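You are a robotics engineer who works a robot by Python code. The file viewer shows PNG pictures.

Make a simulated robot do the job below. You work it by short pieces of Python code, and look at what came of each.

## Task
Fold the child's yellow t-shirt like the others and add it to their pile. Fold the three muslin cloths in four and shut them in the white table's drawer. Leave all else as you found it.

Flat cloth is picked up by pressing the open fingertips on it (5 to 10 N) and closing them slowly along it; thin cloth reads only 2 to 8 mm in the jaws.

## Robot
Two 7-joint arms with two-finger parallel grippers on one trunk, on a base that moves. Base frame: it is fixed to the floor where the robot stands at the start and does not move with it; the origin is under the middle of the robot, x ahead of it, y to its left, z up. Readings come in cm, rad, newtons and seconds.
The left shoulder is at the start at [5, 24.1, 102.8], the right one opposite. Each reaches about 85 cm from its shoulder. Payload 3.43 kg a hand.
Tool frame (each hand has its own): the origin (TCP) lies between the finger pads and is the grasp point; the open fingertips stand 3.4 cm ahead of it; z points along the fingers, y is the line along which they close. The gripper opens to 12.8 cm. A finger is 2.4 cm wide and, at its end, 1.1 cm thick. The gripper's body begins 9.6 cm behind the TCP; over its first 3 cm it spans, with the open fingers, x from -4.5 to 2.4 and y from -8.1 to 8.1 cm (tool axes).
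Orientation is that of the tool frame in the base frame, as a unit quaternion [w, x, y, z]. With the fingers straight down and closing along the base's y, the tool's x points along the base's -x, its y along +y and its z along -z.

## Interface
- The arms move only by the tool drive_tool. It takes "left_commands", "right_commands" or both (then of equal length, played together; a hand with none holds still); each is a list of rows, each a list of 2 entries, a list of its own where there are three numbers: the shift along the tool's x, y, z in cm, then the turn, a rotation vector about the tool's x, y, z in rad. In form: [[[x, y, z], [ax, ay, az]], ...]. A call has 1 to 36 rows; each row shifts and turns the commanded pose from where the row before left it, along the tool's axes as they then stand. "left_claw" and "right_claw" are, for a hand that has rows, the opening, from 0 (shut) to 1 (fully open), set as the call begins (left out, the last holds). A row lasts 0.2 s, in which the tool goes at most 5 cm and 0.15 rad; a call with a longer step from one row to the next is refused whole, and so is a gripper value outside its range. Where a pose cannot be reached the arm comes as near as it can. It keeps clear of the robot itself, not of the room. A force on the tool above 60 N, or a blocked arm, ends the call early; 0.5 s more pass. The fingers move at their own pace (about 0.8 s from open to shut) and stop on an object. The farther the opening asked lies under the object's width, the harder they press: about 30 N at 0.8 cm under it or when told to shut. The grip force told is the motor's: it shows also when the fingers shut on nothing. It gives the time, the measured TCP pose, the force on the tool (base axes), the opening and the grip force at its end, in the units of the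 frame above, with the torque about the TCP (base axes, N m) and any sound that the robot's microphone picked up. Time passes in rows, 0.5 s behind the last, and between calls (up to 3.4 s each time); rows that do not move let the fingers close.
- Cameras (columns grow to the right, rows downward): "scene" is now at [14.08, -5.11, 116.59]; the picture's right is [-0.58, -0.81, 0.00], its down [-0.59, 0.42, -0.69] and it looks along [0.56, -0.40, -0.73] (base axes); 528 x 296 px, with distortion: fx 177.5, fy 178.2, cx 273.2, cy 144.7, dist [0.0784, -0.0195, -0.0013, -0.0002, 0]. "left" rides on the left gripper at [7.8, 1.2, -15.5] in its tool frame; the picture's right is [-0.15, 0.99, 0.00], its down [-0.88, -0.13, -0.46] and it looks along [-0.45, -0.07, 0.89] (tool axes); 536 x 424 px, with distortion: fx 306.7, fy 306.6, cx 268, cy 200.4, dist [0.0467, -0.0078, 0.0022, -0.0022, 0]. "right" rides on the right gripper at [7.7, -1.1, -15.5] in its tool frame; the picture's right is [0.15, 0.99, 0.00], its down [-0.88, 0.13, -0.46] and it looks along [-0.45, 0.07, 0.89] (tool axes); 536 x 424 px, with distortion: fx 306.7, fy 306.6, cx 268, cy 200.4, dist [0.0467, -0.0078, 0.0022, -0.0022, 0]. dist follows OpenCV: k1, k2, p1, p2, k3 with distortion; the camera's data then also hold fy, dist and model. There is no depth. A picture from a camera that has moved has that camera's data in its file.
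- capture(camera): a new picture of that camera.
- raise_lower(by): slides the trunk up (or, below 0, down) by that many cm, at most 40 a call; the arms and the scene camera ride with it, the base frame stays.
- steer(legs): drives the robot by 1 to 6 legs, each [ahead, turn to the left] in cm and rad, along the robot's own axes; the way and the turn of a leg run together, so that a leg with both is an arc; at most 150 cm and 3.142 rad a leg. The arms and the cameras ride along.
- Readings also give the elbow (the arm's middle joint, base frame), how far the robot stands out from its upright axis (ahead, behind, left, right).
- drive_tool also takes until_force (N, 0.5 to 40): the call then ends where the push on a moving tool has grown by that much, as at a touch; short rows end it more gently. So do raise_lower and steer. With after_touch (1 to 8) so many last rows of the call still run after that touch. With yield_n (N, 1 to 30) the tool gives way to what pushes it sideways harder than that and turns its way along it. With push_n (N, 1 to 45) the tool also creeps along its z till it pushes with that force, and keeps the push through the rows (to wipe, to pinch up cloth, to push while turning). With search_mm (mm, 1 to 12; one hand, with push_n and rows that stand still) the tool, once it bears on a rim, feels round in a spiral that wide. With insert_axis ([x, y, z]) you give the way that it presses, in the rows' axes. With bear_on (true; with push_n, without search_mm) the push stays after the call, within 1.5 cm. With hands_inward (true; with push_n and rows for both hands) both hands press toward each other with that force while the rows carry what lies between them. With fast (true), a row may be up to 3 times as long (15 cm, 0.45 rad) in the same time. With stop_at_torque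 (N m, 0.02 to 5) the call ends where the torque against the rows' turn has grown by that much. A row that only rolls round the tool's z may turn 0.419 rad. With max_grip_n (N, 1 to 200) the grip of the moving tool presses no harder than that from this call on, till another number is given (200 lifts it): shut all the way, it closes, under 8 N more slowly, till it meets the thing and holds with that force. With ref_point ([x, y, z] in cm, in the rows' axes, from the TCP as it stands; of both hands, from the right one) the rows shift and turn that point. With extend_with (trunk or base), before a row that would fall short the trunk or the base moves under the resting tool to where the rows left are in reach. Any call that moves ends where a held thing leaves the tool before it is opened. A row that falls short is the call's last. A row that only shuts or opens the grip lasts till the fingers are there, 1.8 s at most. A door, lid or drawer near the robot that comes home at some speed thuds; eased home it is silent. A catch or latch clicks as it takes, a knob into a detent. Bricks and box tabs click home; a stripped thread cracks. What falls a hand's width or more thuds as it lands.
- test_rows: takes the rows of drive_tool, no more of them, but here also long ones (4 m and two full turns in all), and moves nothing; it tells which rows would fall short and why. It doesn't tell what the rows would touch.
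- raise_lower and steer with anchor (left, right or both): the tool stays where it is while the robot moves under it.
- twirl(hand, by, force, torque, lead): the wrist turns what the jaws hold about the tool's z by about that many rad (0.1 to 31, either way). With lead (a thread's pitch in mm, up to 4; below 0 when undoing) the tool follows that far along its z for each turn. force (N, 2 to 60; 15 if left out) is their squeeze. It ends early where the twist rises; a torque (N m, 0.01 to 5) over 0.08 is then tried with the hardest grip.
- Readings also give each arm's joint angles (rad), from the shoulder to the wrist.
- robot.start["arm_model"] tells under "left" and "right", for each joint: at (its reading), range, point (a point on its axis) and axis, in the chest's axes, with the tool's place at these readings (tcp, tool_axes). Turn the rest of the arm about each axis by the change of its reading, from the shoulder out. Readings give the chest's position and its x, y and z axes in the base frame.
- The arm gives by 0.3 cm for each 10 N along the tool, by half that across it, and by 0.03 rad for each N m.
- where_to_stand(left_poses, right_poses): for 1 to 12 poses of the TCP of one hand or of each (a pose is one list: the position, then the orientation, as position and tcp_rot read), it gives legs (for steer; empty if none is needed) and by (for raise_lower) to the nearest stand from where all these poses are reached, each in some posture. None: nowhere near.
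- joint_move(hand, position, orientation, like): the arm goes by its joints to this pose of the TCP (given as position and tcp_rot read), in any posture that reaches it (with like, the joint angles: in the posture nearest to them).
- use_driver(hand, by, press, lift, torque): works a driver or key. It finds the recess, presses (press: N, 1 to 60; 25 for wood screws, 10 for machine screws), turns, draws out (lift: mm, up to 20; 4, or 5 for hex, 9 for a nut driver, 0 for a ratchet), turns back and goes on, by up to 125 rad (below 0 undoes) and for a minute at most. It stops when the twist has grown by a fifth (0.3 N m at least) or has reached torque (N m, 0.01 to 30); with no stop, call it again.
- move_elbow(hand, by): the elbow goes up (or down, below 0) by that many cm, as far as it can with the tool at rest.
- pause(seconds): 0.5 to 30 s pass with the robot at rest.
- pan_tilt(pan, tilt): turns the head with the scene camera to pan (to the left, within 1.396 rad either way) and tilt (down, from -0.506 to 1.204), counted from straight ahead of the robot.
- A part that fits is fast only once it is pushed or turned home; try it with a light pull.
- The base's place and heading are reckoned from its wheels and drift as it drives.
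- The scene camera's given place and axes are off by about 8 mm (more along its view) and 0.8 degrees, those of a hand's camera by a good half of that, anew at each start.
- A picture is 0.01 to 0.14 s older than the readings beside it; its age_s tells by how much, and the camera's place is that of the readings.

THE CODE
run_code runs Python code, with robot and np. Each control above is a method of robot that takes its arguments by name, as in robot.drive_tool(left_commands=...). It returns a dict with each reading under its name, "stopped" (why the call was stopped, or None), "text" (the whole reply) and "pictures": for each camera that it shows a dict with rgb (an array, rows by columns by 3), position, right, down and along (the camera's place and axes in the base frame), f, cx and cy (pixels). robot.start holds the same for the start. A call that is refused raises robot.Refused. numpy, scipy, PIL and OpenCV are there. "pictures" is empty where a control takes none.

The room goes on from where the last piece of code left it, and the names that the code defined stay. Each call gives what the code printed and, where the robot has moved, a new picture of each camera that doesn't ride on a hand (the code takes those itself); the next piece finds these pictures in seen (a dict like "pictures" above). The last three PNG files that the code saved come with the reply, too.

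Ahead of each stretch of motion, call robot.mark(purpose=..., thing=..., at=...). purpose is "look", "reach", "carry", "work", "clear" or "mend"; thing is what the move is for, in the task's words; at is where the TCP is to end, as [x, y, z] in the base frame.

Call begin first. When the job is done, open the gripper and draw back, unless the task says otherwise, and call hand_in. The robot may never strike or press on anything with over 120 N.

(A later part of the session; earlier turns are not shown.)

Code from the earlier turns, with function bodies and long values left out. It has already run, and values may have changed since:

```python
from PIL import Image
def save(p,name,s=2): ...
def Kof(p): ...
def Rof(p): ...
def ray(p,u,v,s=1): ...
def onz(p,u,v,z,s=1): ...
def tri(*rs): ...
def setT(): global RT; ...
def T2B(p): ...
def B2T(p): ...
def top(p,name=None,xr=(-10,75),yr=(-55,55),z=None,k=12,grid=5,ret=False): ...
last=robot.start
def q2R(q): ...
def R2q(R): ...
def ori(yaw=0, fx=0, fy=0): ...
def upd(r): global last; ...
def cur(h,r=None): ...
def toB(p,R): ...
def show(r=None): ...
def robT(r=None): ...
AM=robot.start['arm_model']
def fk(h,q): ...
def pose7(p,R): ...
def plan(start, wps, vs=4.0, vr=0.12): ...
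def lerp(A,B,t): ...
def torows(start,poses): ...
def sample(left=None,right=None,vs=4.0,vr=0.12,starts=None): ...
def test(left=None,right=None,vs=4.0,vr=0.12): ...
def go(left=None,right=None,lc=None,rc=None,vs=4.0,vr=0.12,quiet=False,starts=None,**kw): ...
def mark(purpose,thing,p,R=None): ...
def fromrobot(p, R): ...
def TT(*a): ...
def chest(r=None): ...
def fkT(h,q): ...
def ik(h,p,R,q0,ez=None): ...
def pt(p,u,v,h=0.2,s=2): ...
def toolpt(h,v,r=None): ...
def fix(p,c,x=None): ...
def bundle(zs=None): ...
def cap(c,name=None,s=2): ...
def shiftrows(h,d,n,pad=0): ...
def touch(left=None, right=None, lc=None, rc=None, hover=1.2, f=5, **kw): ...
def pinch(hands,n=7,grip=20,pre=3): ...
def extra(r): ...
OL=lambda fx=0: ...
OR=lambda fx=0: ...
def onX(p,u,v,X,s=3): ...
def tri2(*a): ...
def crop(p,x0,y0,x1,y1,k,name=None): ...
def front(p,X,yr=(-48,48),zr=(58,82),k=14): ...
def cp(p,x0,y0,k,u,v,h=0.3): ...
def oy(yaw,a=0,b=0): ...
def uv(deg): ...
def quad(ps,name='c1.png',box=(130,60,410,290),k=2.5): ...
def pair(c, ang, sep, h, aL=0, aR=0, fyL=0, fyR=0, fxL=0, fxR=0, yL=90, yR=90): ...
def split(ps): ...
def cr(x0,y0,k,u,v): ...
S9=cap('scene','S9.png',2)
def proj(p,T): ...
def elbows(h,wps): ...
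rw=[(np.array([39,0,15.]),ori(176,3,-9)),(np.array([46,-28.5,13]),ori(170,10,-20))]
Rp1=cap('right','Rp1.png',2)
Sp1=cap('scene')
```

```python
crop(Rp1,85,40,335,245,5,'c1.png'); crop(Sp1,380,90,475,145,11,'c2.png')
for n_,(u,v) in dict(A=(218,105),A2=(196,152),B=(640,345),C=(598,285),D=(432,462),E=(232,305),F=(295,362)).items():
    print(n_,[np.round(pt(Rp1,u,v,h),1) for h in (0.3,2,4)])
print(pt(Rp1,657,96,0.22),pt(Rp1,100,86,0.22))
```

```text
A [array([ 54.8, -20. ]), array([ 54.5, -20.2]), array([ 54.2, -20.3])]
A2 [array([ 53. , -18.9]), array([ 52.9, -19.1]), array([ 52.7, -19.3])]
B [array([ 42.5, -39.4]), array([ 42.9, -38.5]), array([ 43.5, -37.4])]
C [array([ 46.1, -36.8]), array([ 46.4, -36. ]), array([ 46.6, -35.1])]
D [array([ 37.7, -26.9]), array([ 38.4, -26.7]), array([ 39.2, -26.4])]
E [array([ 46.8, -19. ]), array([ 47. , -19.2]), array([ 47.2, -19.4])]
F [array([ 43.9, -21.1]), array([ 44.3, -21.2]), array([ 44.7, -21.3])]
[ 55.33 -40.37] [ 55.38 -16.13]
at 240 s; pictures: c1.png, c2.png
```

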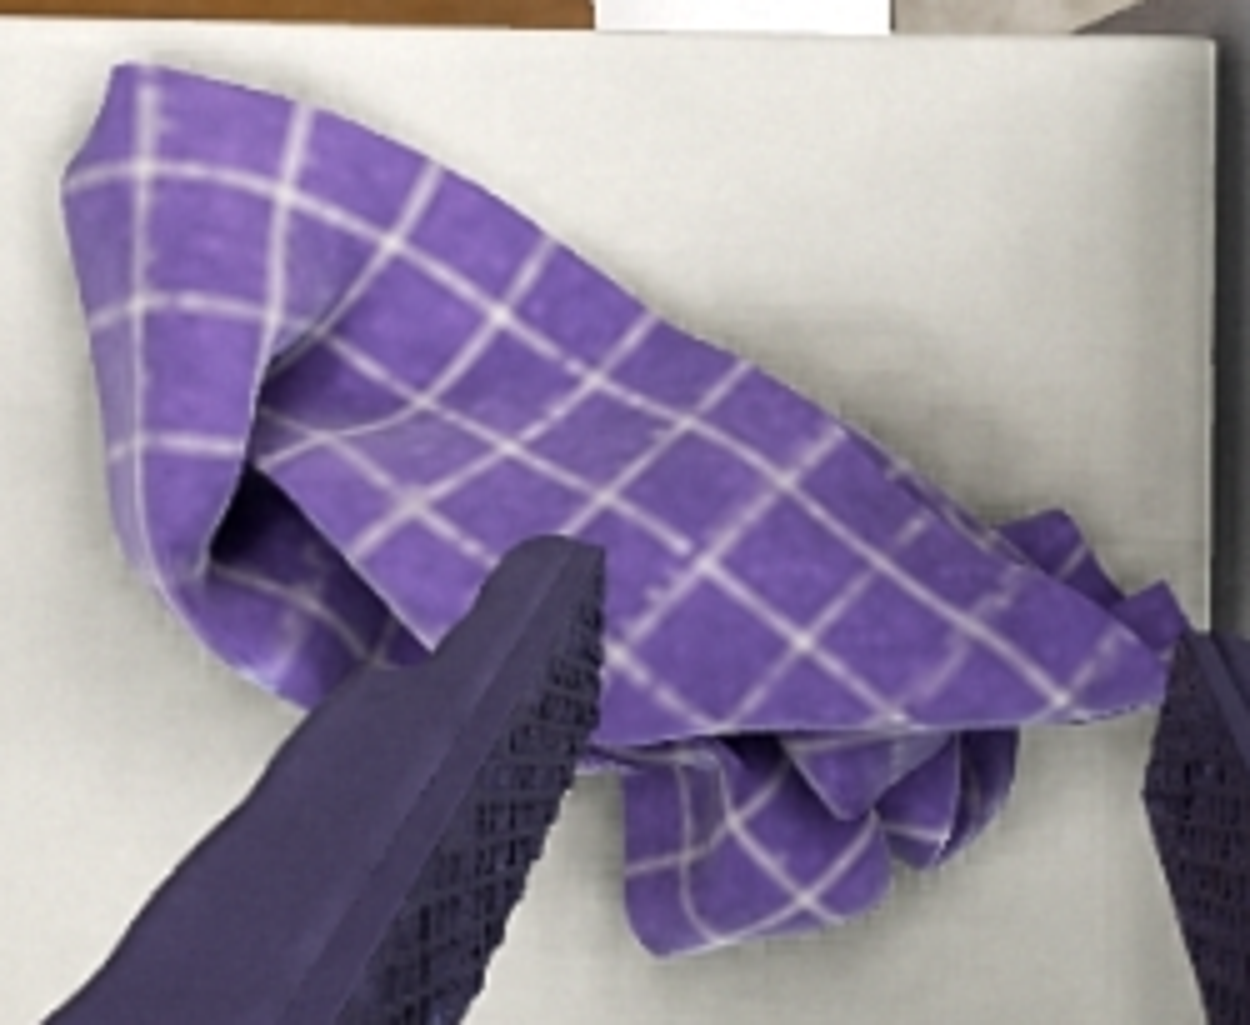

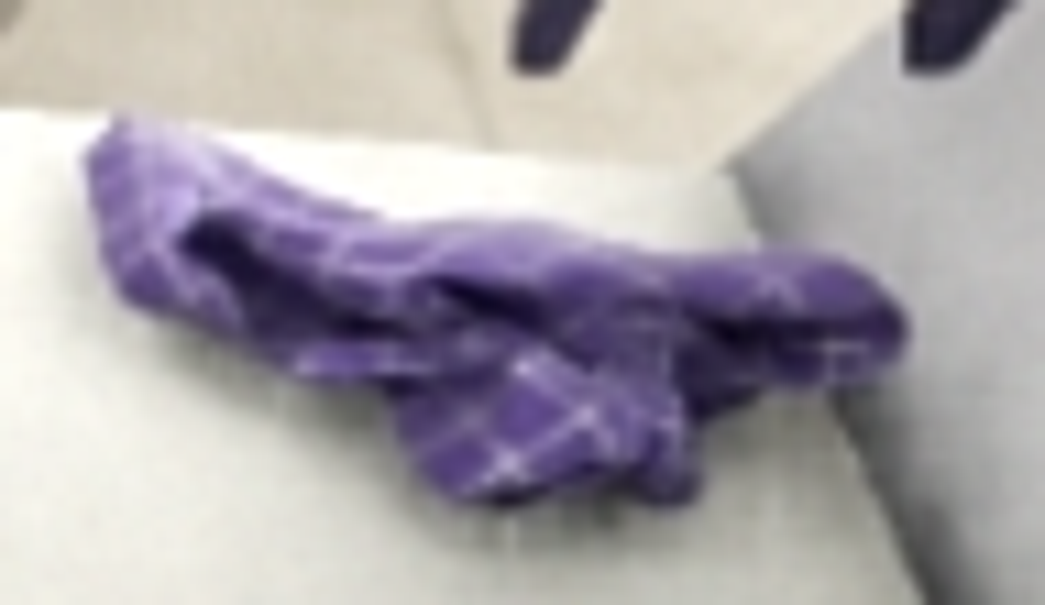

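```python
def RP(x,y): return (Rp1,85+x/5,40+y/5,1)
def SP(x,y): return (Sp1,380+x/11,90+y/11,1)
for n_,a,b in [('A',RP(118,65),SP(120,118)),('A2',RP(63,185),SP(85,160)),('fold pit',RP(262,400),SP(200,215)),('D',RP(655,958),SP(455,495)),('B',RP(1170,690),SP(905,320))]:
    print(n_,tri2(a,b))
```

```text
A (array([ 54.47, -20.28,   0.79]), [0.3, 0.3])
A2 (array([ 52.74, -19.1 ,   0.24]), [0.34, 0.34])
fold pit (array([ 49.21, -21.6 ,   1.42]), [0.42, 0.42])
D (array([ 37.79, -27.07,   1.28]), [0.3, 0.3])
B (array([ 42.94, -37.22,   5.43]), [0.68, 0.68])
at 240 s; pictures: none, as the robot has not moved
```

```python
RA=oy(178,28); pA=np.array([53.1,-21.1,0.85])
rw=[(pA+[-1.5,-1,6],RA),(pA+[0,0,2.6],RA)]
elbows('right',rw); t=test(None,rw+[(pA,RA)])
if 'every row' in t['text']:
    mark('reach','purple muslin cloth',pA,RA)
    r=go(None,rw,rc=3.7,vs=3)
    Rp2=cap('right','Rp2.png',2)
```

```text
[ 47.4 -26.9  11.3] err 0.0 elbow [ 11.3 -26.4  38.5] wrist [ 40.6 -19.9  36.5] q [ 1.39  0.86 -1.43  0.98  1.14 -1.34 -2.67]
[ 51.6 -22.1   6.8] err 0.0 elbow [  9.9 -27.5  35.4] wrist [ 39.  -21.6  30.6] q [ 1.23  0.89 -1.35  1.    1.25 -0.96 -2.78]
[ 53.1 -21.1   3.5] err 0.0 elbow [ 11.4 -24.8  33.9] wrist [ 40.4 -20.7  27.3] q [ 1.19  0.79 -1.35  0.84  1.26 -0.89 -2.83]
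shoulder [-13.6  -8.2  42. ]
6 rows: every row is in reach
t 242.0 stopped: None
  left tip [ 2.16 21.98 13.92] z [-0.26 -0.   -0.97] x [ 0.97  0.   -0.26] w 3.24 g 0.1 F [-0.58 -1.14 -0.8 ] elb [  5.41  48.16 134.1 ] q [ 2.01  0.19 -2.04  2.04 -1.02  1.09  1.37]
  right tip [ 53.1  -21.12   3.41] z [ 0.47 -0.02 -0.88] x [ 0.88 -0.04  0.47] w 3.74 g 0.0 F [-0.36 -1.15 -0.1 ] elb [ 11.44 -24.68 113.9 ] q [ 1.2   0.78 -1.37  0.83  1.27 -0.88 -2.82]
   ["right joints allow a turn about the tool's z of: [5.934, -0.175]"]
at 242 s; pictures: scene, Rp2.png
```

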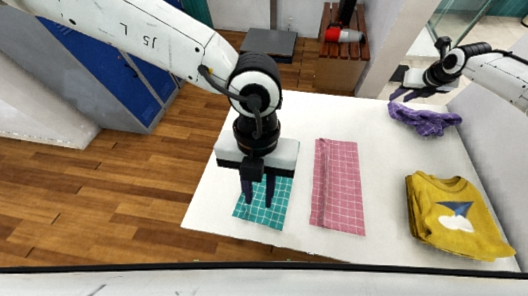

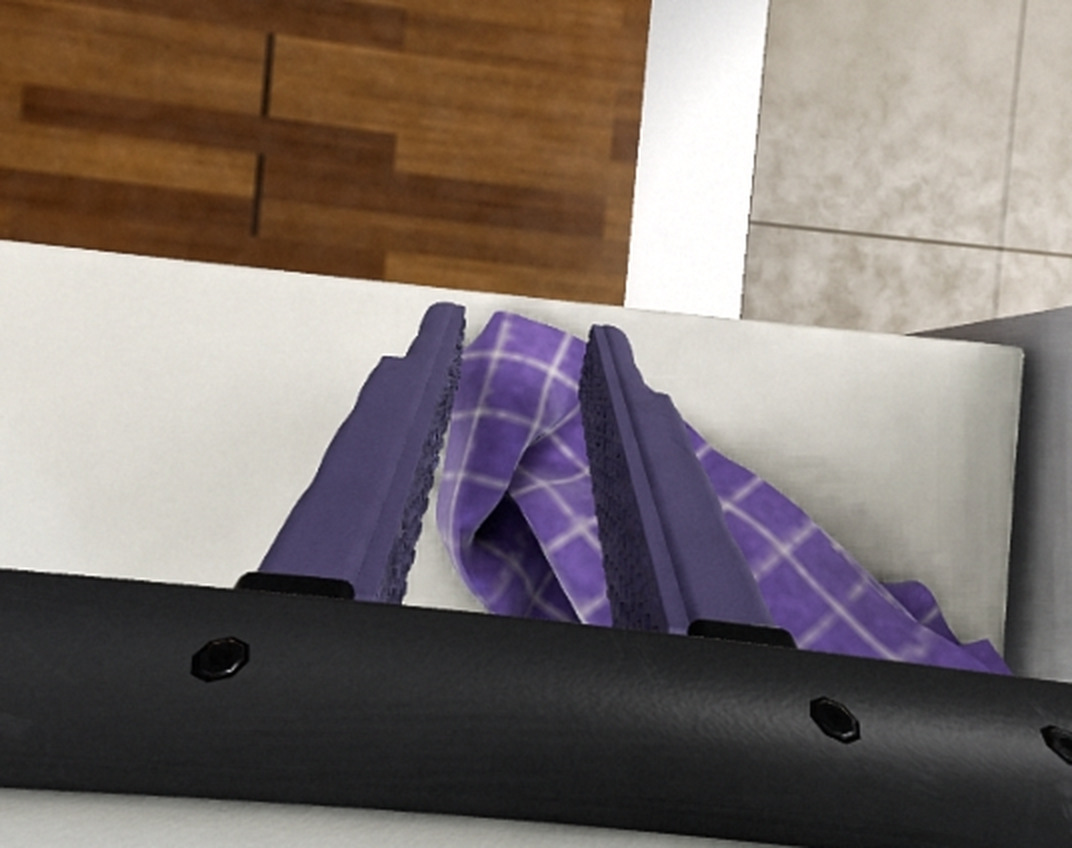

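```python
crop(Rp2,205,140,315,260,9,'c1.png')
for n_,a,b in [('A',RP(118,65),(Rp2,499,311,2)),('x1',RP(145,165),(Rp2,498,354,2)),('x2',RP(288,192),(Rp2,556,368,2)),('x3',RP(140,302),(Rp2,484,411,2)),('x4',RP(140,440),(Rp2,472,476,2))]:
    print(n_,tri2(a,b))
for u,v in [(499,311),(467,358),(453,410),(443,470),(438,515)]: print(pt(Rp2,u,v,0.3),pt(Rp2,u,v,1.0))
```

```text
A (array([ 54.52, -20.12,   1.74]), [0.0, 0.0])
x1 (array([ 53.07, -20.22,   1.86]), [0.03, 0.03])
x2 (array([ 52.72, -22.23,   1.81]), [0.04, 0.04])
x3 (array([ 51.06, -19.92,   3.45]), [0.03, 0.03])
x4 (array([ 49.14, -19.73,   4.92]), [0.08, 0.08])
[ 54.74 -20.12] [ 54.64 -20.12]
[ 52.92 -19.12] [ 52.87 -19.15]
[ 50.99 -18.79] [ 51.   -18.83]
[ 48.8  -18.63] [ 48.88 -18.67]
[ 47.17 -18.6 ] [ 47.3  -18.65]
at 242 s; pictures: c1.png
```

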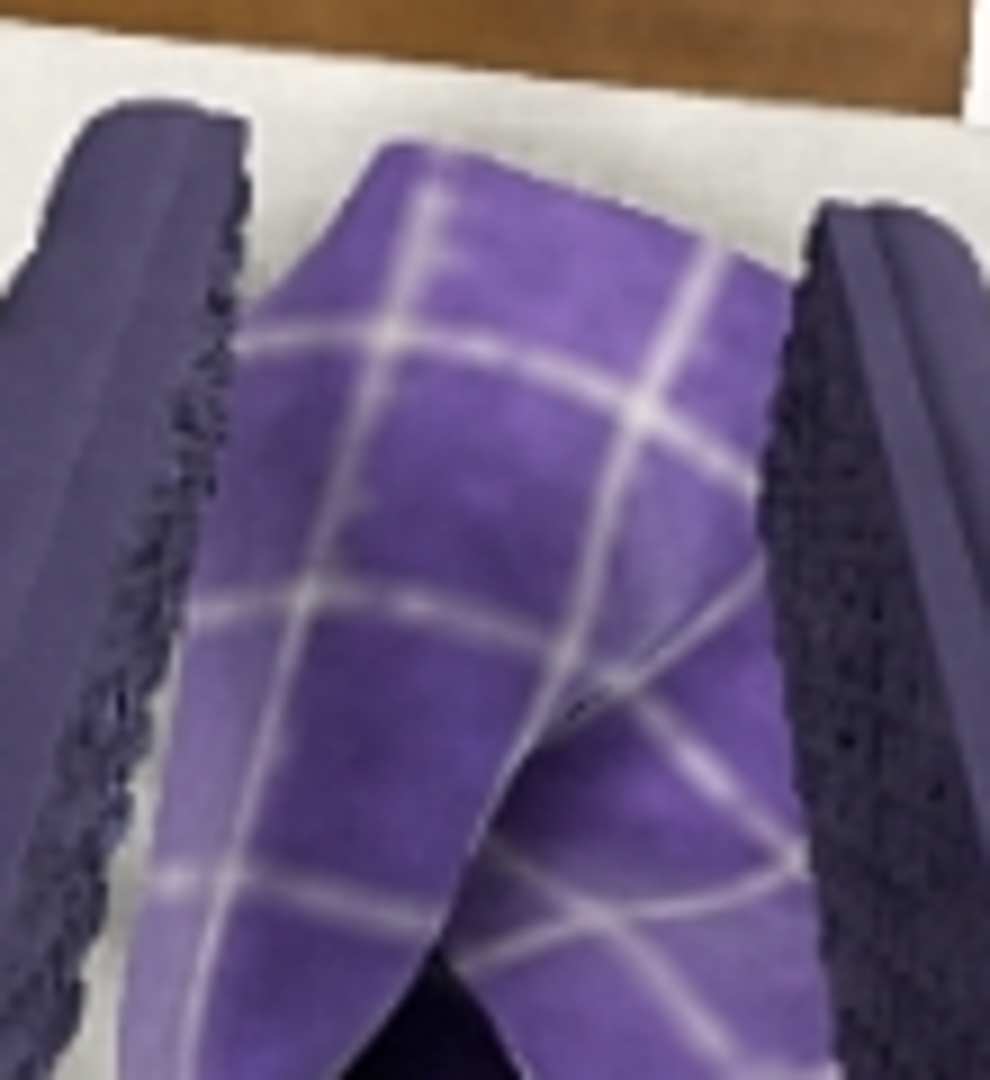

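```python
pA=np.array([53.3,-21.1,0.85])
mark('work','purple muslin cloth',pA,RA)
r=go(None,[(pA+[0,0,0.9],RA)],vs=1.2,quiet=True)
r=go(None,[(pA+[0,0,-0.9],RA)],vs=0.5,until_force=5)
Rp3=cap('right')
r=pinch(['right'],n=7)
Rp4=cap('right'); quad([Rp3,Rp4])
```

```text
["right joints allow a turn about the tool's z of: [5.934, 0.0]"]
t 244.1 stopped: stopped in row 4 (right hand): the force on the tool changed by as much as was asked; the commanded pose now lies on the row's line, as far along as the tool got
  left tip [ 2.14 21.98 13.91] z [-0.26 -0.   -0.97] x [ 0.97  0.   -0.26] w 3.24 g 0.0 F [-0.05 -2.33 -1.8 ] elb [  5.41  48.16 134.1 ] q [ 2.01  0.19 -2.04  2.04 -1.02  1.09  1.37]
  right tip [ 53.36 -21.09   0.89] z [ 0.47 -0.02 -0.88] x [ 0.88 -0.03  0.47] w 3.74 g 0.0 F [-0.84  0.17  1.6 ] elb [ 11.85 -23.4  112.6 ] q [ 1.16  0.73 -1.35  0.74  1.29 -0.83 -2.89]
   ["right joints allow a turn about the tool's z of: [6.109, 0.0]", "stopped in row 4 (right hand): the force on the tool changed by as much as was asked; the commanded pose now lies on the row's line, as far along as the tool got"]
t 246.9 stopped: None
  left tip [ 2.09 22.   13.93] z [-0.26 -0.   -0.97] x [ 0.97  0.   -0.26] w 3.24 g 0.1 F [-0.05 -2.33 -1.7 ] elb [  5.41  48.16 134.1 ] q [ 2.01  0.19 -2.04  2.04 -1.02  1.09  1.37]
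  right tip [ 53.53 -21.08   0.87] z [ 0.47 -0.01 -0.88] x [ 0.88 -0.04  0.47] w 0.84 g 17.7 F [-1.65  1.23  7.8 ] elb [ 11.95 -23.13 112.5 ] q [ 1.16  0.72 -1.34  0.72  1.29 -0.82 -2.89]
at 247 s; pictures: scene, c1.png
```

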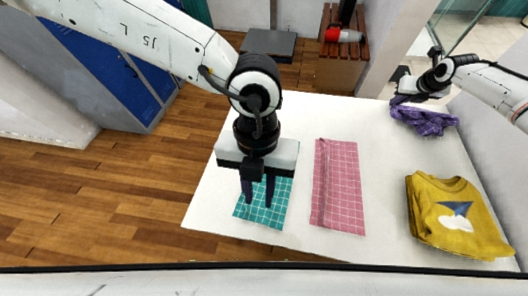

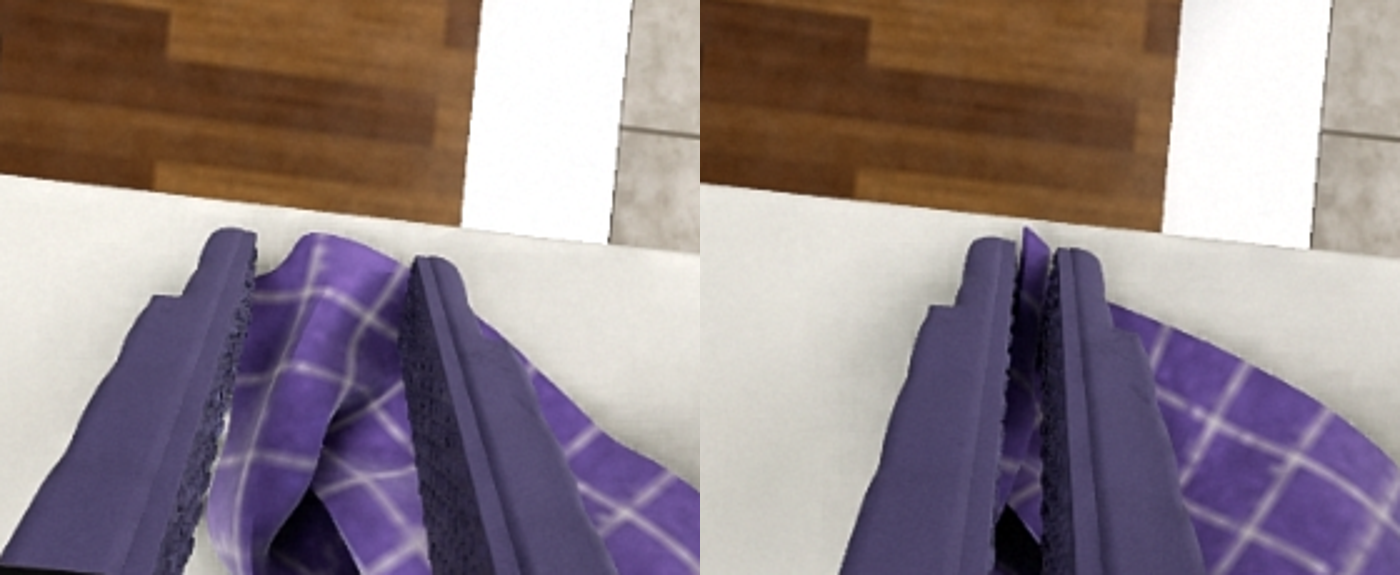

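```python
rw=[(np.array([51,-19,10.]),oy(176,28)),(np.array([45,-9,30.]),ori(172,32,5)),(np.array([40,5,44.]),ori(170,38,15))]
lw=[(np.array([8,21,17.]),oy(172,10)),(np.array([17,18,20.]),oy(160,48)),(np.array([25,13.5,20.]),oy(152,72))]
elbows('right',rw); elbows('left',lw); t=test(lw,rw)
```

```text
[ 52.6 -20.3   4.4] err 0.0 elbow [ 10.9 -25.4  34.4] wrist [ 39.8 -19.7  28.2] q [ 1.2   0.81 -1.36  0.92  1.22 -0.91 -2.75]
[ 49.6 -16.7  14.6] err 0.0 elbow [  9.1 -28.8  38.2] wrist [ 36.6 -16.5  38.3] q [ 1.34  0.96 -1.33  1.29  1.17 -1.15 -2.51]
[ 46.7 -11.8  24.4] err 0.0 elbow [  8.6 -29.7  41. ] wrist [ 32.8 -13.2  47.6] q [ 1.48  1.   -1.26  1.51  1.22 -1.34 -2.35]
[43.8 -5.6 33.4] err 0.0 elbow [  9.7 -28.6  43.7] wrist [28.9 -8.9 55.8] q [ 1.61  0.95 -1.19  1.63  1.28 -1.49 -2.18]
[40.9  2.4 41.4] err 0.0 elbow [ 11.7 -25.4  46.7] wrist [24.9 -3.4 62.3] q [ 1.74  0.82 -1.14  1.68  1.31 -1.57 -1.99]
[40.  5. 44.] err 0.0 elbow [ 12.4 -24.   47.9] wrist [23.6 -1.5 64.4] q [ 1.78  0.76 -1.12  1.67  1.32 -1.6  -1.93]
shoulder [-13.7  -8.2  42.2]
[ 3.6 21.8 14.7] err 0.0 elbow [ 4.6 47.9 56. ] wrist [ 7.7 21.8 41.4] q [ 2.06  0.18 -2.03  2.08 -1.1   1.06  1.41]
[ 8. 21. 17.] err 0.0 elbow [ 2.5 47.  59.8] wrist [ 3.4 21.6 43.6] q [ 2.21  0.17 -2.02  2.21 -1.39  0.97  1.59]
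[12.4 19.5 18.5] err 0.0 elbow [ 2.6 47.5 59.5] wrist [-0.  23.  42.2] q [ 2.2   0.18 -2.03  2.35 -1.9   0.98  1.88]
[16.8 18.1 19.9] err 0.0 elbow [ 4.5 48.2 56.1] wrist [-1.8 24.8 38.3] q [ 2.07  0.19 -2.1   2.43 -2.46  1.15  2.07]
[22.9 14.7 20. ] err 1.64 elbow [ 1.3 30.4 60.9] wrist [-0.  23.1 31.7] q [ 2.35 -0.38 -2.48  2.28 -2.86  1.16  2.86]
[25.  13.5 20. ] err 2.81 elbow [ 2.7 30.2 58.8] wrist [ 1.  21.6 30. ] q [ 2.26 -0.4  -2.49  2.19 -2.86  1.24  2.8 ]
shoulder [-21.9  39.4  42.1]
15 rows: left hand would fall short: row 13, 14, 15 (row 13: joint 5 at its end (1 is at the shoulder); short by 0.9 cm and 0.052 rad; another posture of the arm reaches the last pose; with extend_with the robot looks for a place from which the rows are in reach)
at 247 s; pictures: scene
```

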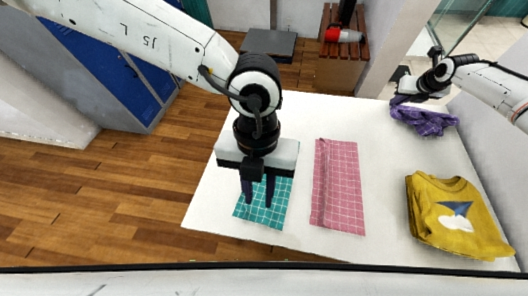

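```python
t=test(None,rw)
mark('carry','purple muslin cloth',*rw[-1])
r=go(None,rw,vs=3.2)
Sp2=cap('scene','S9.png',2); Rp5=cap('right','R9.png',1)
```

```text
14 rows: every row is in reach
t 250.7 stopped: None
  left tip [ 2.17 21.98 13.91] z [-0.26 -0.   -0.97] x [ 0.97  0.   -0.26] w 3.24 g 0.1 F [-0.   -1.21 -0.5 ] elb [  5.36  48.26 134.  ] q [ 2.01  0.19 -2.04  2.04 -1.02  1.09  1.37]
  right tip [40.04  5.09 43.61] z [ 0.6   0.24 -0.76] x [ 0.79 -0.25  0.56] w 0.26 g 18.1 F [ 0.44 -0.24 -0.6 ] elb [ 12.63 -23.92 127.4 ] q [ 1.77  0.76 -1.11  1.67  1.32 -1.6  -1.93]
   ["right joints allow a turn about the tool's z of: [5.061, -1.047]"]
at 251 s; pictures: scene, S9.png, R9.png
```

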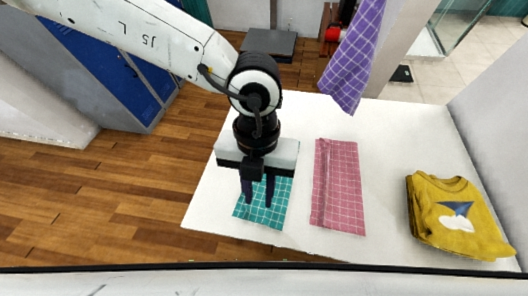

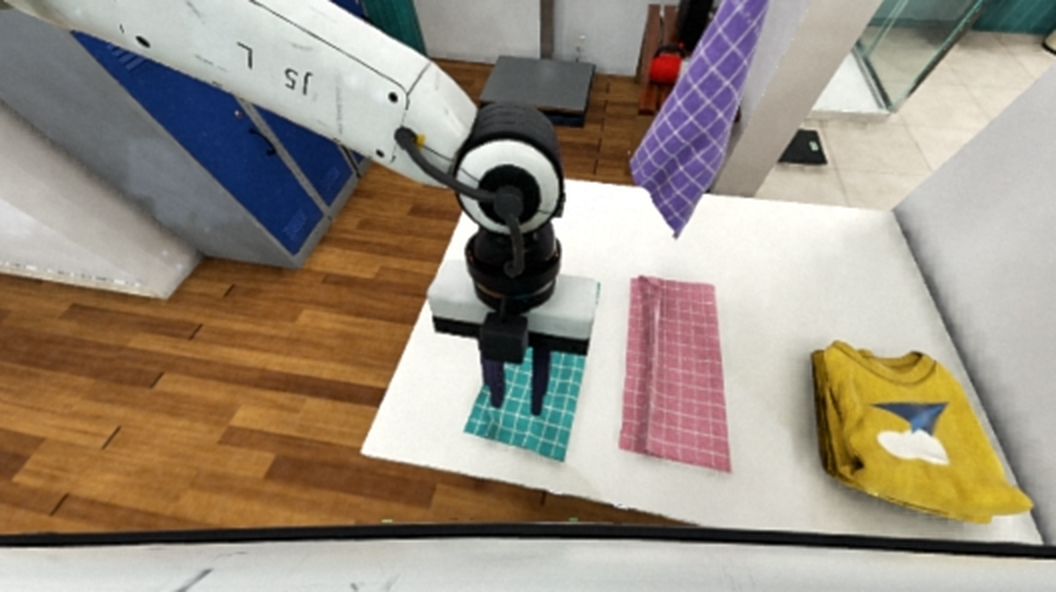

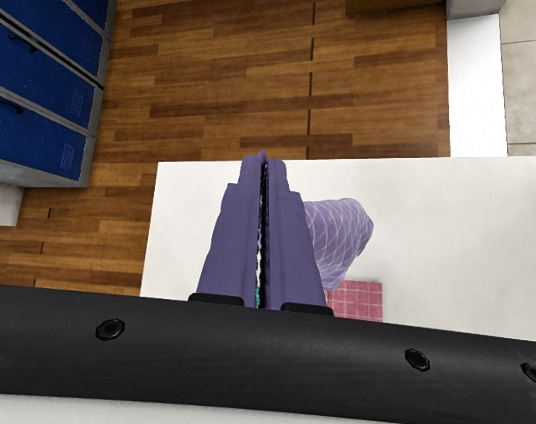

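```python
Sp2=cap('scene'); Rp5=cap('right')
crop(Sp2,290,0,410,135,8,'c1.png'); crop(Rp5,220,130,400,330,5,'c2.png')
```

```text
at 255 s; pictures: c1.png, c2.png
```

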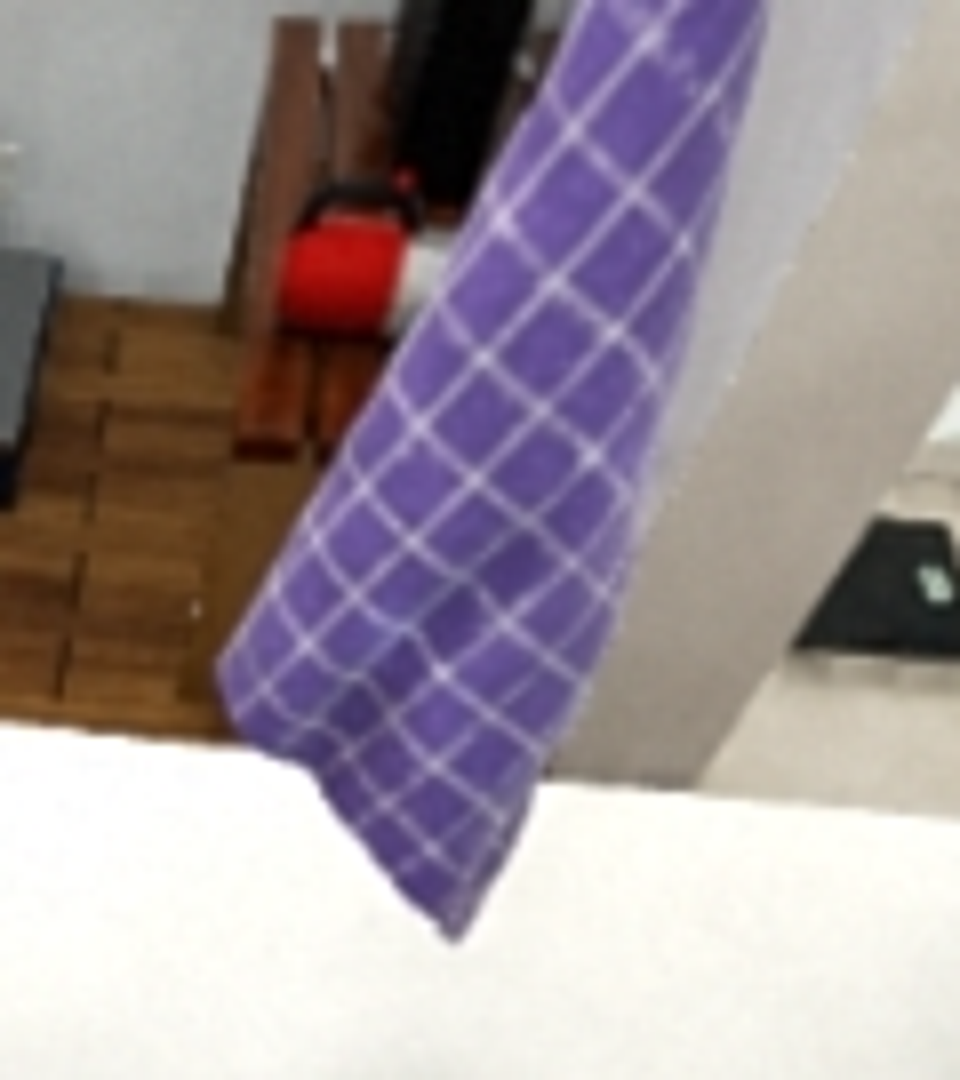

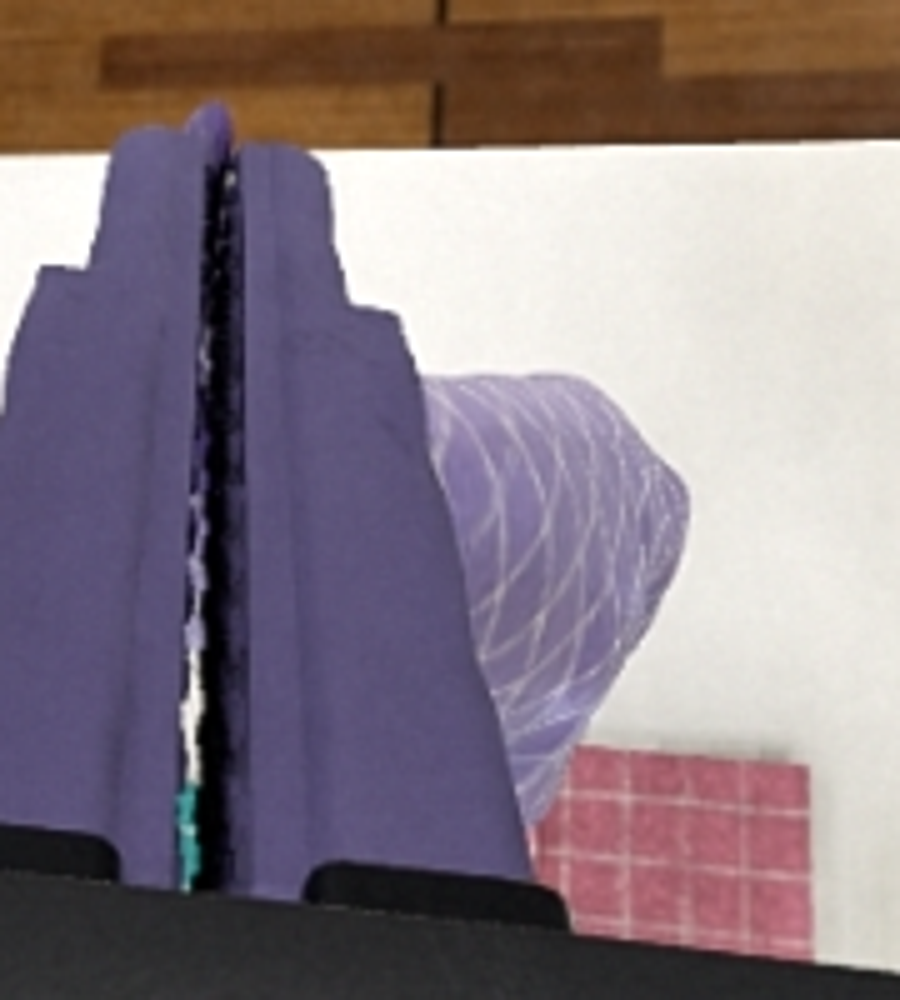

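```python
print('lockers',[np.round(pt(S9,u,v,-79.8),0) for u,v in [(300,268),(400,110),(165,298),(200,260)]])
for n_,(x,y) in dict(side=(218,670),side2=(240,735),low=(455,940),rt=(535,790)).items():
    u,v=290+x/8,y/8
    print(n_,[(h,np.round(pt(Sp2,u,v,h,1),1)) for h in (5,8,14,17,20)])
for az,a,tip in [(-55,65,(28,25,22)),(-70,65,(31,27,22)),(-45,60,(27,23,22)),(-55,45,(29,24,24))]:
    R_=oy(180+az,a); lw=[(np.array(tip,float),R_)]
    print(az,a); t=test(lw,None)
    elbows('left',lw)
```

```text
lockers [array([ 69., 144.]), array([193., 148.]), array([ 45., 189.]), array([ 65., 189.])]
side [(5, array([55.1,  9.7])), (8, array([51.2, 10.2])), (14, array([43.5, 11. ])), (17, array([39.6, 11.5])), (20, array([35.7, 11.9]))]
side2 [(5, array([50.4,  8.4])), (8, array([46.8,  8.9])), (14, array([39.7, 10. ])), (17, array([36.1, 10.5])), (20, array([32.5, 11. ]))]
low [(5, array([38.5, -1.5])), (8, array([35.6, -0.4])), (14, array([29.9,  1.9])), (17, array([27.1,  3. ])), (20, array([24.2,  4.1]))]
rt [(5, array([48.6, -5.5])), (8, array([45.1, -4.1])), (14, array([38.2, -1.4])), (17, array([34.7, -0. ])), (20, array([31.3,  1.4]))]
-55 65
14 rows: every row is in reach
[ 4.  22.2 14.5] err 0.0 elbow [ 4.5 49.4 55.1] wrist [ 8.6 23.1 41.1] q [ 2.04  0.24 -2.04  2.08 -1.1   1.05  1.33]
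[ 9.5 22.8 16.2] err 0.0 elbow [ 1.8 53.8 56.2] wrist [ 7.2 27.4 42.7] q [ 2.11  0.39 -2.06  2.2  -1.37  0.91  1.24]
[15.1 23.5 18. ] err 0.0 elbow [-1.  58.8 54.6] wrist [ 6.9 32.6 42. ] q [ 2.1   0.58 -2.11  2.27 -1.7   0.74  1.11]
[20.6 24.1 19.7] err 0.0 elbow [-3.8 63.  50.9] wrist [ 8.4 38.1 39.3] q [ 2.01  0.77 -2.16  2.24 -1.99  0.49  0.91]
[26.2 24.8 21.4] err 0.0 elbow [-4.6 64.3 48.8] wrist [12.2 43.4 35. ] q [ 1.94  0.82 -2.26  2.06 -2.16  0.06  0.7 ]
[28. 25. 22.] err 0.0 elbow [-4.1 64.1 48.1] wrist [14.  45.  33.4] q [ 1.9   0.81 -2.28  1.97 -2.22 -0.1   0.66]
shoulder [-21.8  39.3  42. ]
-70 65
15 rows: every row is in reach
[ 4.1 22.3 14.5] err 0.0 elbow [ 4.6 49.8 54.8] wrist [ 9.  23.4 41. ] q [ 2.03  0.25 -2.04  2.07 -1.09  1.06  1.31]
[ 9.9 23.3 16.1] err 0.0 elbow [ 1.8 55.  54.9] wrist [ 8.9 28.5 42.5] q [ 2.06  0.44 -2.05  2.15 -1.31  0.93  1.08]
[15.6 24.3 17.7] err 0.0 elbow [-1.4 60.3 52.5] wrist [10.  34.5 42. ] q [ 2.03  0.65 -2.07  2.17 -1.47  0.76  0.76]
[21.4 25.3 19.3] err 0.0 elbow [-4.1 64.2 47.8] wrist [12.9 40.8 39.8] q [ 1.87  0.83 -2.    2.06 -1.41  0.58  0.21]
[27.2 26.3 20.9] err 0.0 elbow [-5.1 65.5 40.2] wrist [18.  46.6 36.2] q [ 1.49  0.9  -1.66  1.81 -1.05  0.6  -0.63]
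[31. 27. 22.] err 0.0 elbow [-3.9 63.9 35.5] wrist [22.6 50.  33.4] q [ 1.27  0.82 -1.4   1.55 -0.8   0.75 -1.15]
shoulder [-21.8  39.3  42. ]
-45 60
13 rows: every row is in reach
[ 4.1 22.1 14.5] err 0.0 elbow [ 4.6 49.1 55.3] wrist [ 8.5 22.8 41.2] q [ 2.05  0.22 -2.04  2.07 -1.1   1.06  1.35]
[ 9.8 22.3 16.4] err 0.0 elbow [ 2.2 52.3 56.9] wrist [ 6.9 26.1 43. ] q [ 2.13  0.34 -2.06  2.19 -1.37  0.92  1.31]
[15.5 22.5 18.3] err 0.0 elbow [ 0.1 56.5 55.8] wrist [ 6.3 30.3 42.4] q [ 2.12  0.5  -2.1   2.27 -1.76  0.78  1.28]
[21.3 22.8 20.1] err 0.0 elbow [-1.8 61.2 51.4] wrist [ 7.3 34.9 39.7] q [ 1.99  0.68 -2.11  2.27 -2.19  0.63  1.21]
[27. 23. 22.] err 0.0 elbow [-3.5 64.3 45.3] wrist [10.5 39.5 35.5] q [ 1.76  0.82 -2.02  2.14 -2.58  0.36  1.09]
[27. 23. 22.] err 0.0 elbow [-3.5 64.3 45.3] wrist [10.5 39.5 35.5] q [ 1.76  0.82 -2.02  2.14 -2.58  0.36  1.09]
shoulder [-21.8  39.3  42. ]
-55 45
12 rows: every row is in reach
[ 4.4 22.2 14.8] err 0.0 elbow [ 4.7 49.2 55. ] wrist [ 9.3 22.8 41.3] q [ 2.04  0.23 -2.03  2.05 -1.08  1.08  1.3 ]
[11.1 22.7 17.3] err 0.0 elbow [ 2.5 52.9 55.8] wrist [10.  26.3 44. ] q [ 2.08  0.36 -2.02  2.08 -1.26  1.    1.07]
[17.8 23.2 19.8] err 0.0 elbow [ 0.4 57.  54.7] wrist [11.6 30.9 44.9] q [ 2.07  0.51 -2.01  2.07 -1.42  0.87  0.78]
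[24.5 23.7 22.3] err 0.0 elbow [-1.1 60.5 51.5] wrist [14.8 36.1 44.2] q [ 1.98  0.65 -1.98  1.98 -1.47  0.7   0.35]
[29. 24. 24.] err 0.0 elbow [-1.4 62.  48. ] wrist [18.  39.6 43.1] q [ 1.84  0.72 -1.88  1.85 -1.36  0.61 -0.07]
shoulder [-21.8  39.3  42. ]
at 256 s; pictures: scene
```

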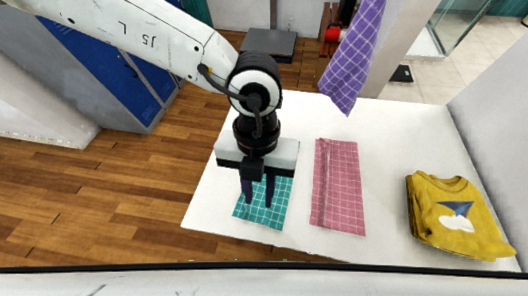

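```python
lw=[(np.array([31,26.5,21.]),oy(180-67,66))]
t=test(lw,None)
mark('reach','purple muslin cloth',np.array([38,11,17.]),lw[0][1])
r=go(lw,None,lc=6)
Lp1=cap('left','L9.png',2); Sp3=cap('scene','S9.png',2)
```

```text
15 rows: every row is in reach
t 259.2 stopped: None
  left tip [30.99 26.53 21.09] z [ 0.35 -0.84 -0.41] x [ 0.16 -0.38  0.91] w 6.04 g 0.1 F [-1.86  0.48 -0.8 ] elb [ -4.37  64.27 115.3 ] q [ 1.26  0.83 -1.45  1.59 -0.79  0.65 -1.15]
  right tip [40.05  5.06 43.6 ] z [ 0.6   0.24 -0.76] x [ 0.8  -0.24  0.56] w 0.26 g 18.3 F [-0.29 -0.57 -0.5 ] elb [ 12.54 -23.96 127.4 ] q [ 1.77  0.76 -1.11  1.67  1.32 -1.6  -1.94]
   ["left joints allow a turn about the tool's z of: [2.094, -5.236]"]
at 259 s; pictures: scene, L9.png, S9.png
```

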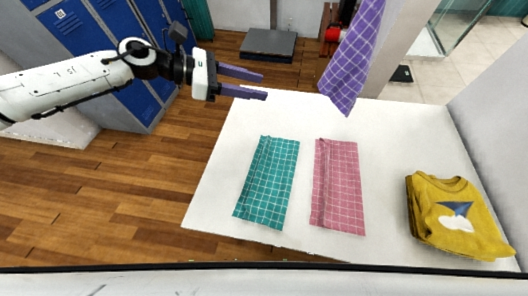

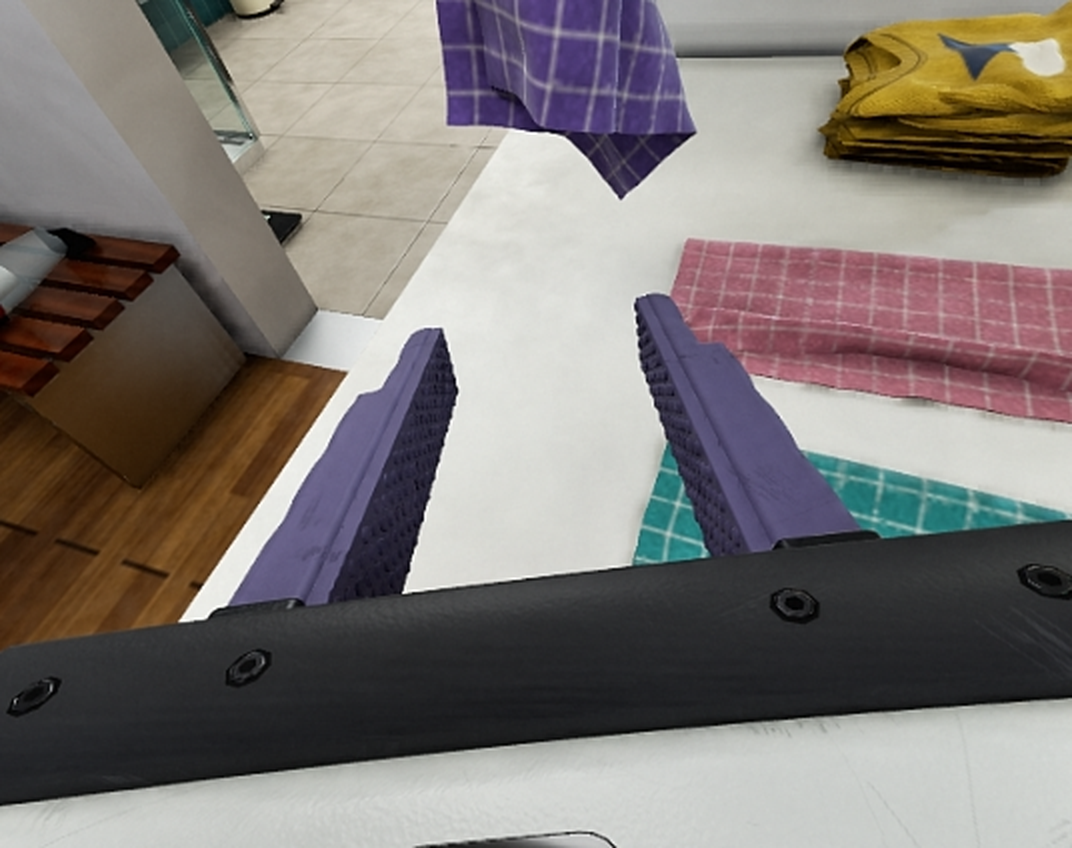

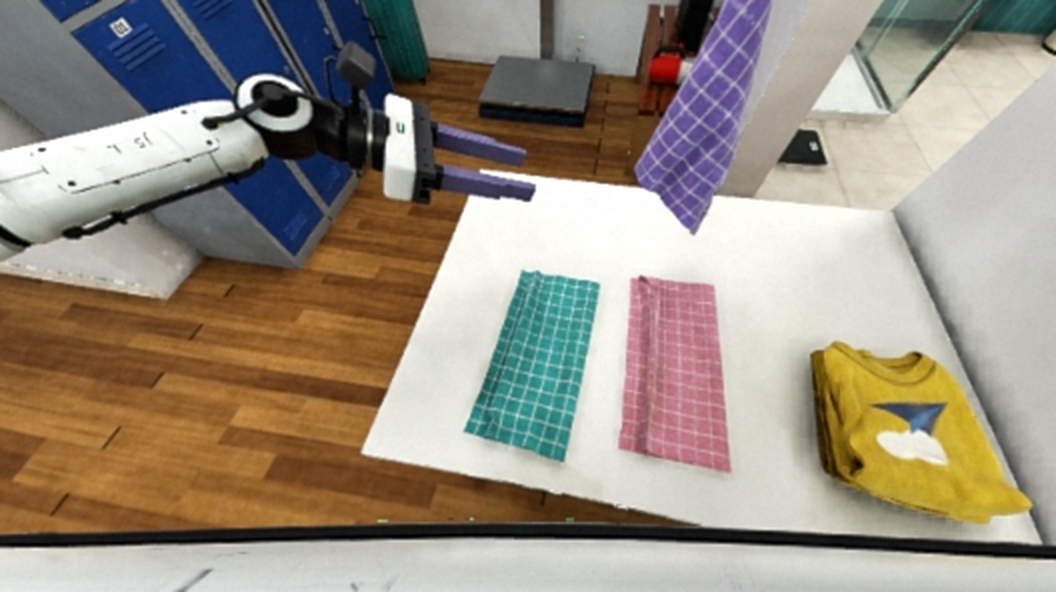

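```python
import time
ims=[]
for i in range(3):
    Lp1=cap('left'); Sp3=cap('scene'); ims.append(np.hstack([np.array(crop(Lp1,200,0,370,110,4)),np.array(crop(Sp3,300,15,400,125,4))])); time.sleep(0.7)
Image.fromarray(np.vstack(ims)).save('c1.png')
Rp5=cap('right'); crop(Rp5,180,130,400,330,5,'c2.png')
```

```text
at 259 s; pictures: c1.png, c2.png
```

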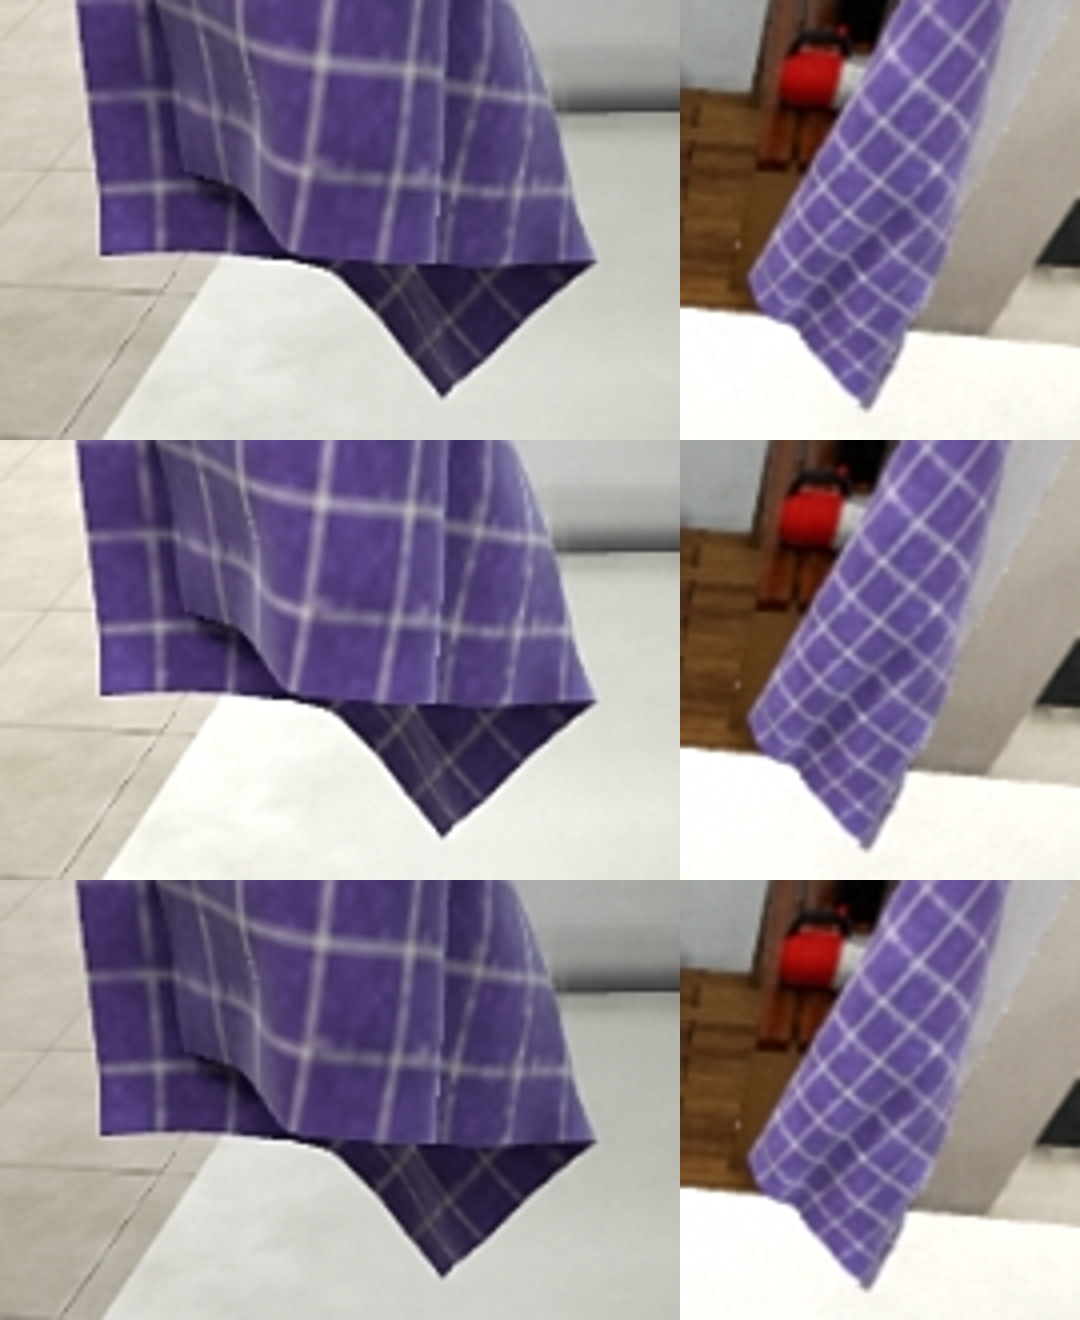

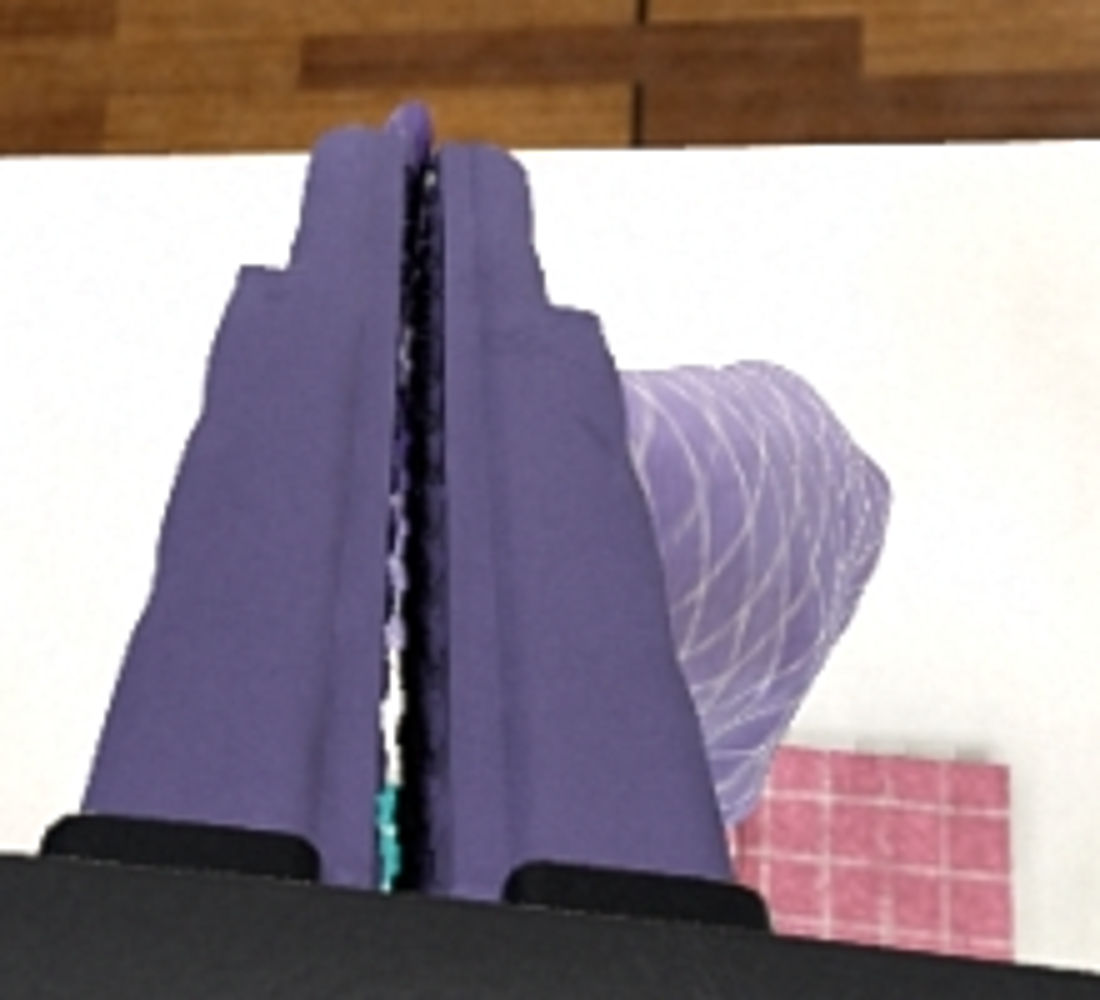

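```python
def LP(x,y): return (Lp1,200+x/4,y/4,1)
def SP(x,y): return (Sp3,300+(x-680)/4,15+y/4,1)
for n_,a,b in [('low',LP(443,398),SP(867,407)),('crease',LP(595,262),SP(800,326)),('ridge',LP(440,262),SP(757,300)),('x',LP(305,175),SP(748,275))]:
    print(n_,tri2(a,b))
for n_,(x,y) in dict(E2=(185,170),E1=(100,255),mid=(290,250)).items(): print(n_,[(h,np.round(pt(Lp1,200+x/4,y/4,h,1),1)) for h in (14,15,16,17,18)])
q0=np.array(last['right_joint angles'])
for tip,R_ in [((28,20,43.5),oy(215,0,0)),((28,20,43.5),ori(220,5,20)),((26,24,43.5),ori(230,0,25)),((30,15,43.5),ori(220,5,20)),((26,24,43.5),ori(240,5,25))]:
    q,e=ik('right',np.array(tip,float),R_,q0); print(tip,np.round(q,2),round(e,2),np.round(fkT('right',q)[2][3],1)); t=test(None,[(np.array(tip,float),R_)])
```

```text
low (array([35.74, -0.24,  8.35]), [0.02, 0.02])
crease (array([29.74,  8.81, 19.87]), [1.12, 1.12])
ridge (array([32.55, 11.38, 20.35]), [0.24, 0.24])
x (array([34.92, 12.02, 21.74]), [0.8, 0.8])
E2 [(14, array([47.3, -5.6])), (15, array([46.2, -3.5])), (16, array([45.2, -1.4])), (17, array([44.1,  0.7])), (18, array([43.1,  2.7]))]
E1 [(14, array([48.1,  0.8])), (15, array([47. ,  2.6])), (16, array([45.9,  4.4])), (17, array([44.8,  6.1])), (18, array([43.8,  7.9]))]
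mid [(14, array([41., -0.])), (15, array([40.2,  1.8])), (16, array([39.5,  3.6])), (17, array([38.7,  5.4])), (18, array([38. ,  7.2]))]
(28, 20, 43.5) [ 2.07  0.02 -1.44  0.8   1.86 -2.01 -2.71] 0.0 [12.8 -2.4 57.3]
9 rows: every row is in reach
(28, 20, 43.5) [ 1.82  0.31 -1.04  1.29  1.69 -1.86 -2.58] 0.0 [ 16.1 -11.2  50.5]
8 rows: every row is in reach
(26, 24, 43.5) [ 1.78  0.25 -0.99  1.26  1.73 -1.81 -2.71] 0.0 [16.5 -9.2 49.5]
10 rows: every row is in reach
(30, 15, 43.5) [ 1.81  0.42 -1.02  1.29  1.7  -1.89 -2.68] 0.0 [ 15.8 -14.4  49.9]
8 rows: every row is in reach
(26, 24, 43.5) [ 1.79  0.28 -1.01  1.36  1.69 -1.77 -2.84] 0.0 [ 16.4 -10.2  49.7]
11 rows: every row is in reach
at 259 s; pictures: scene
```

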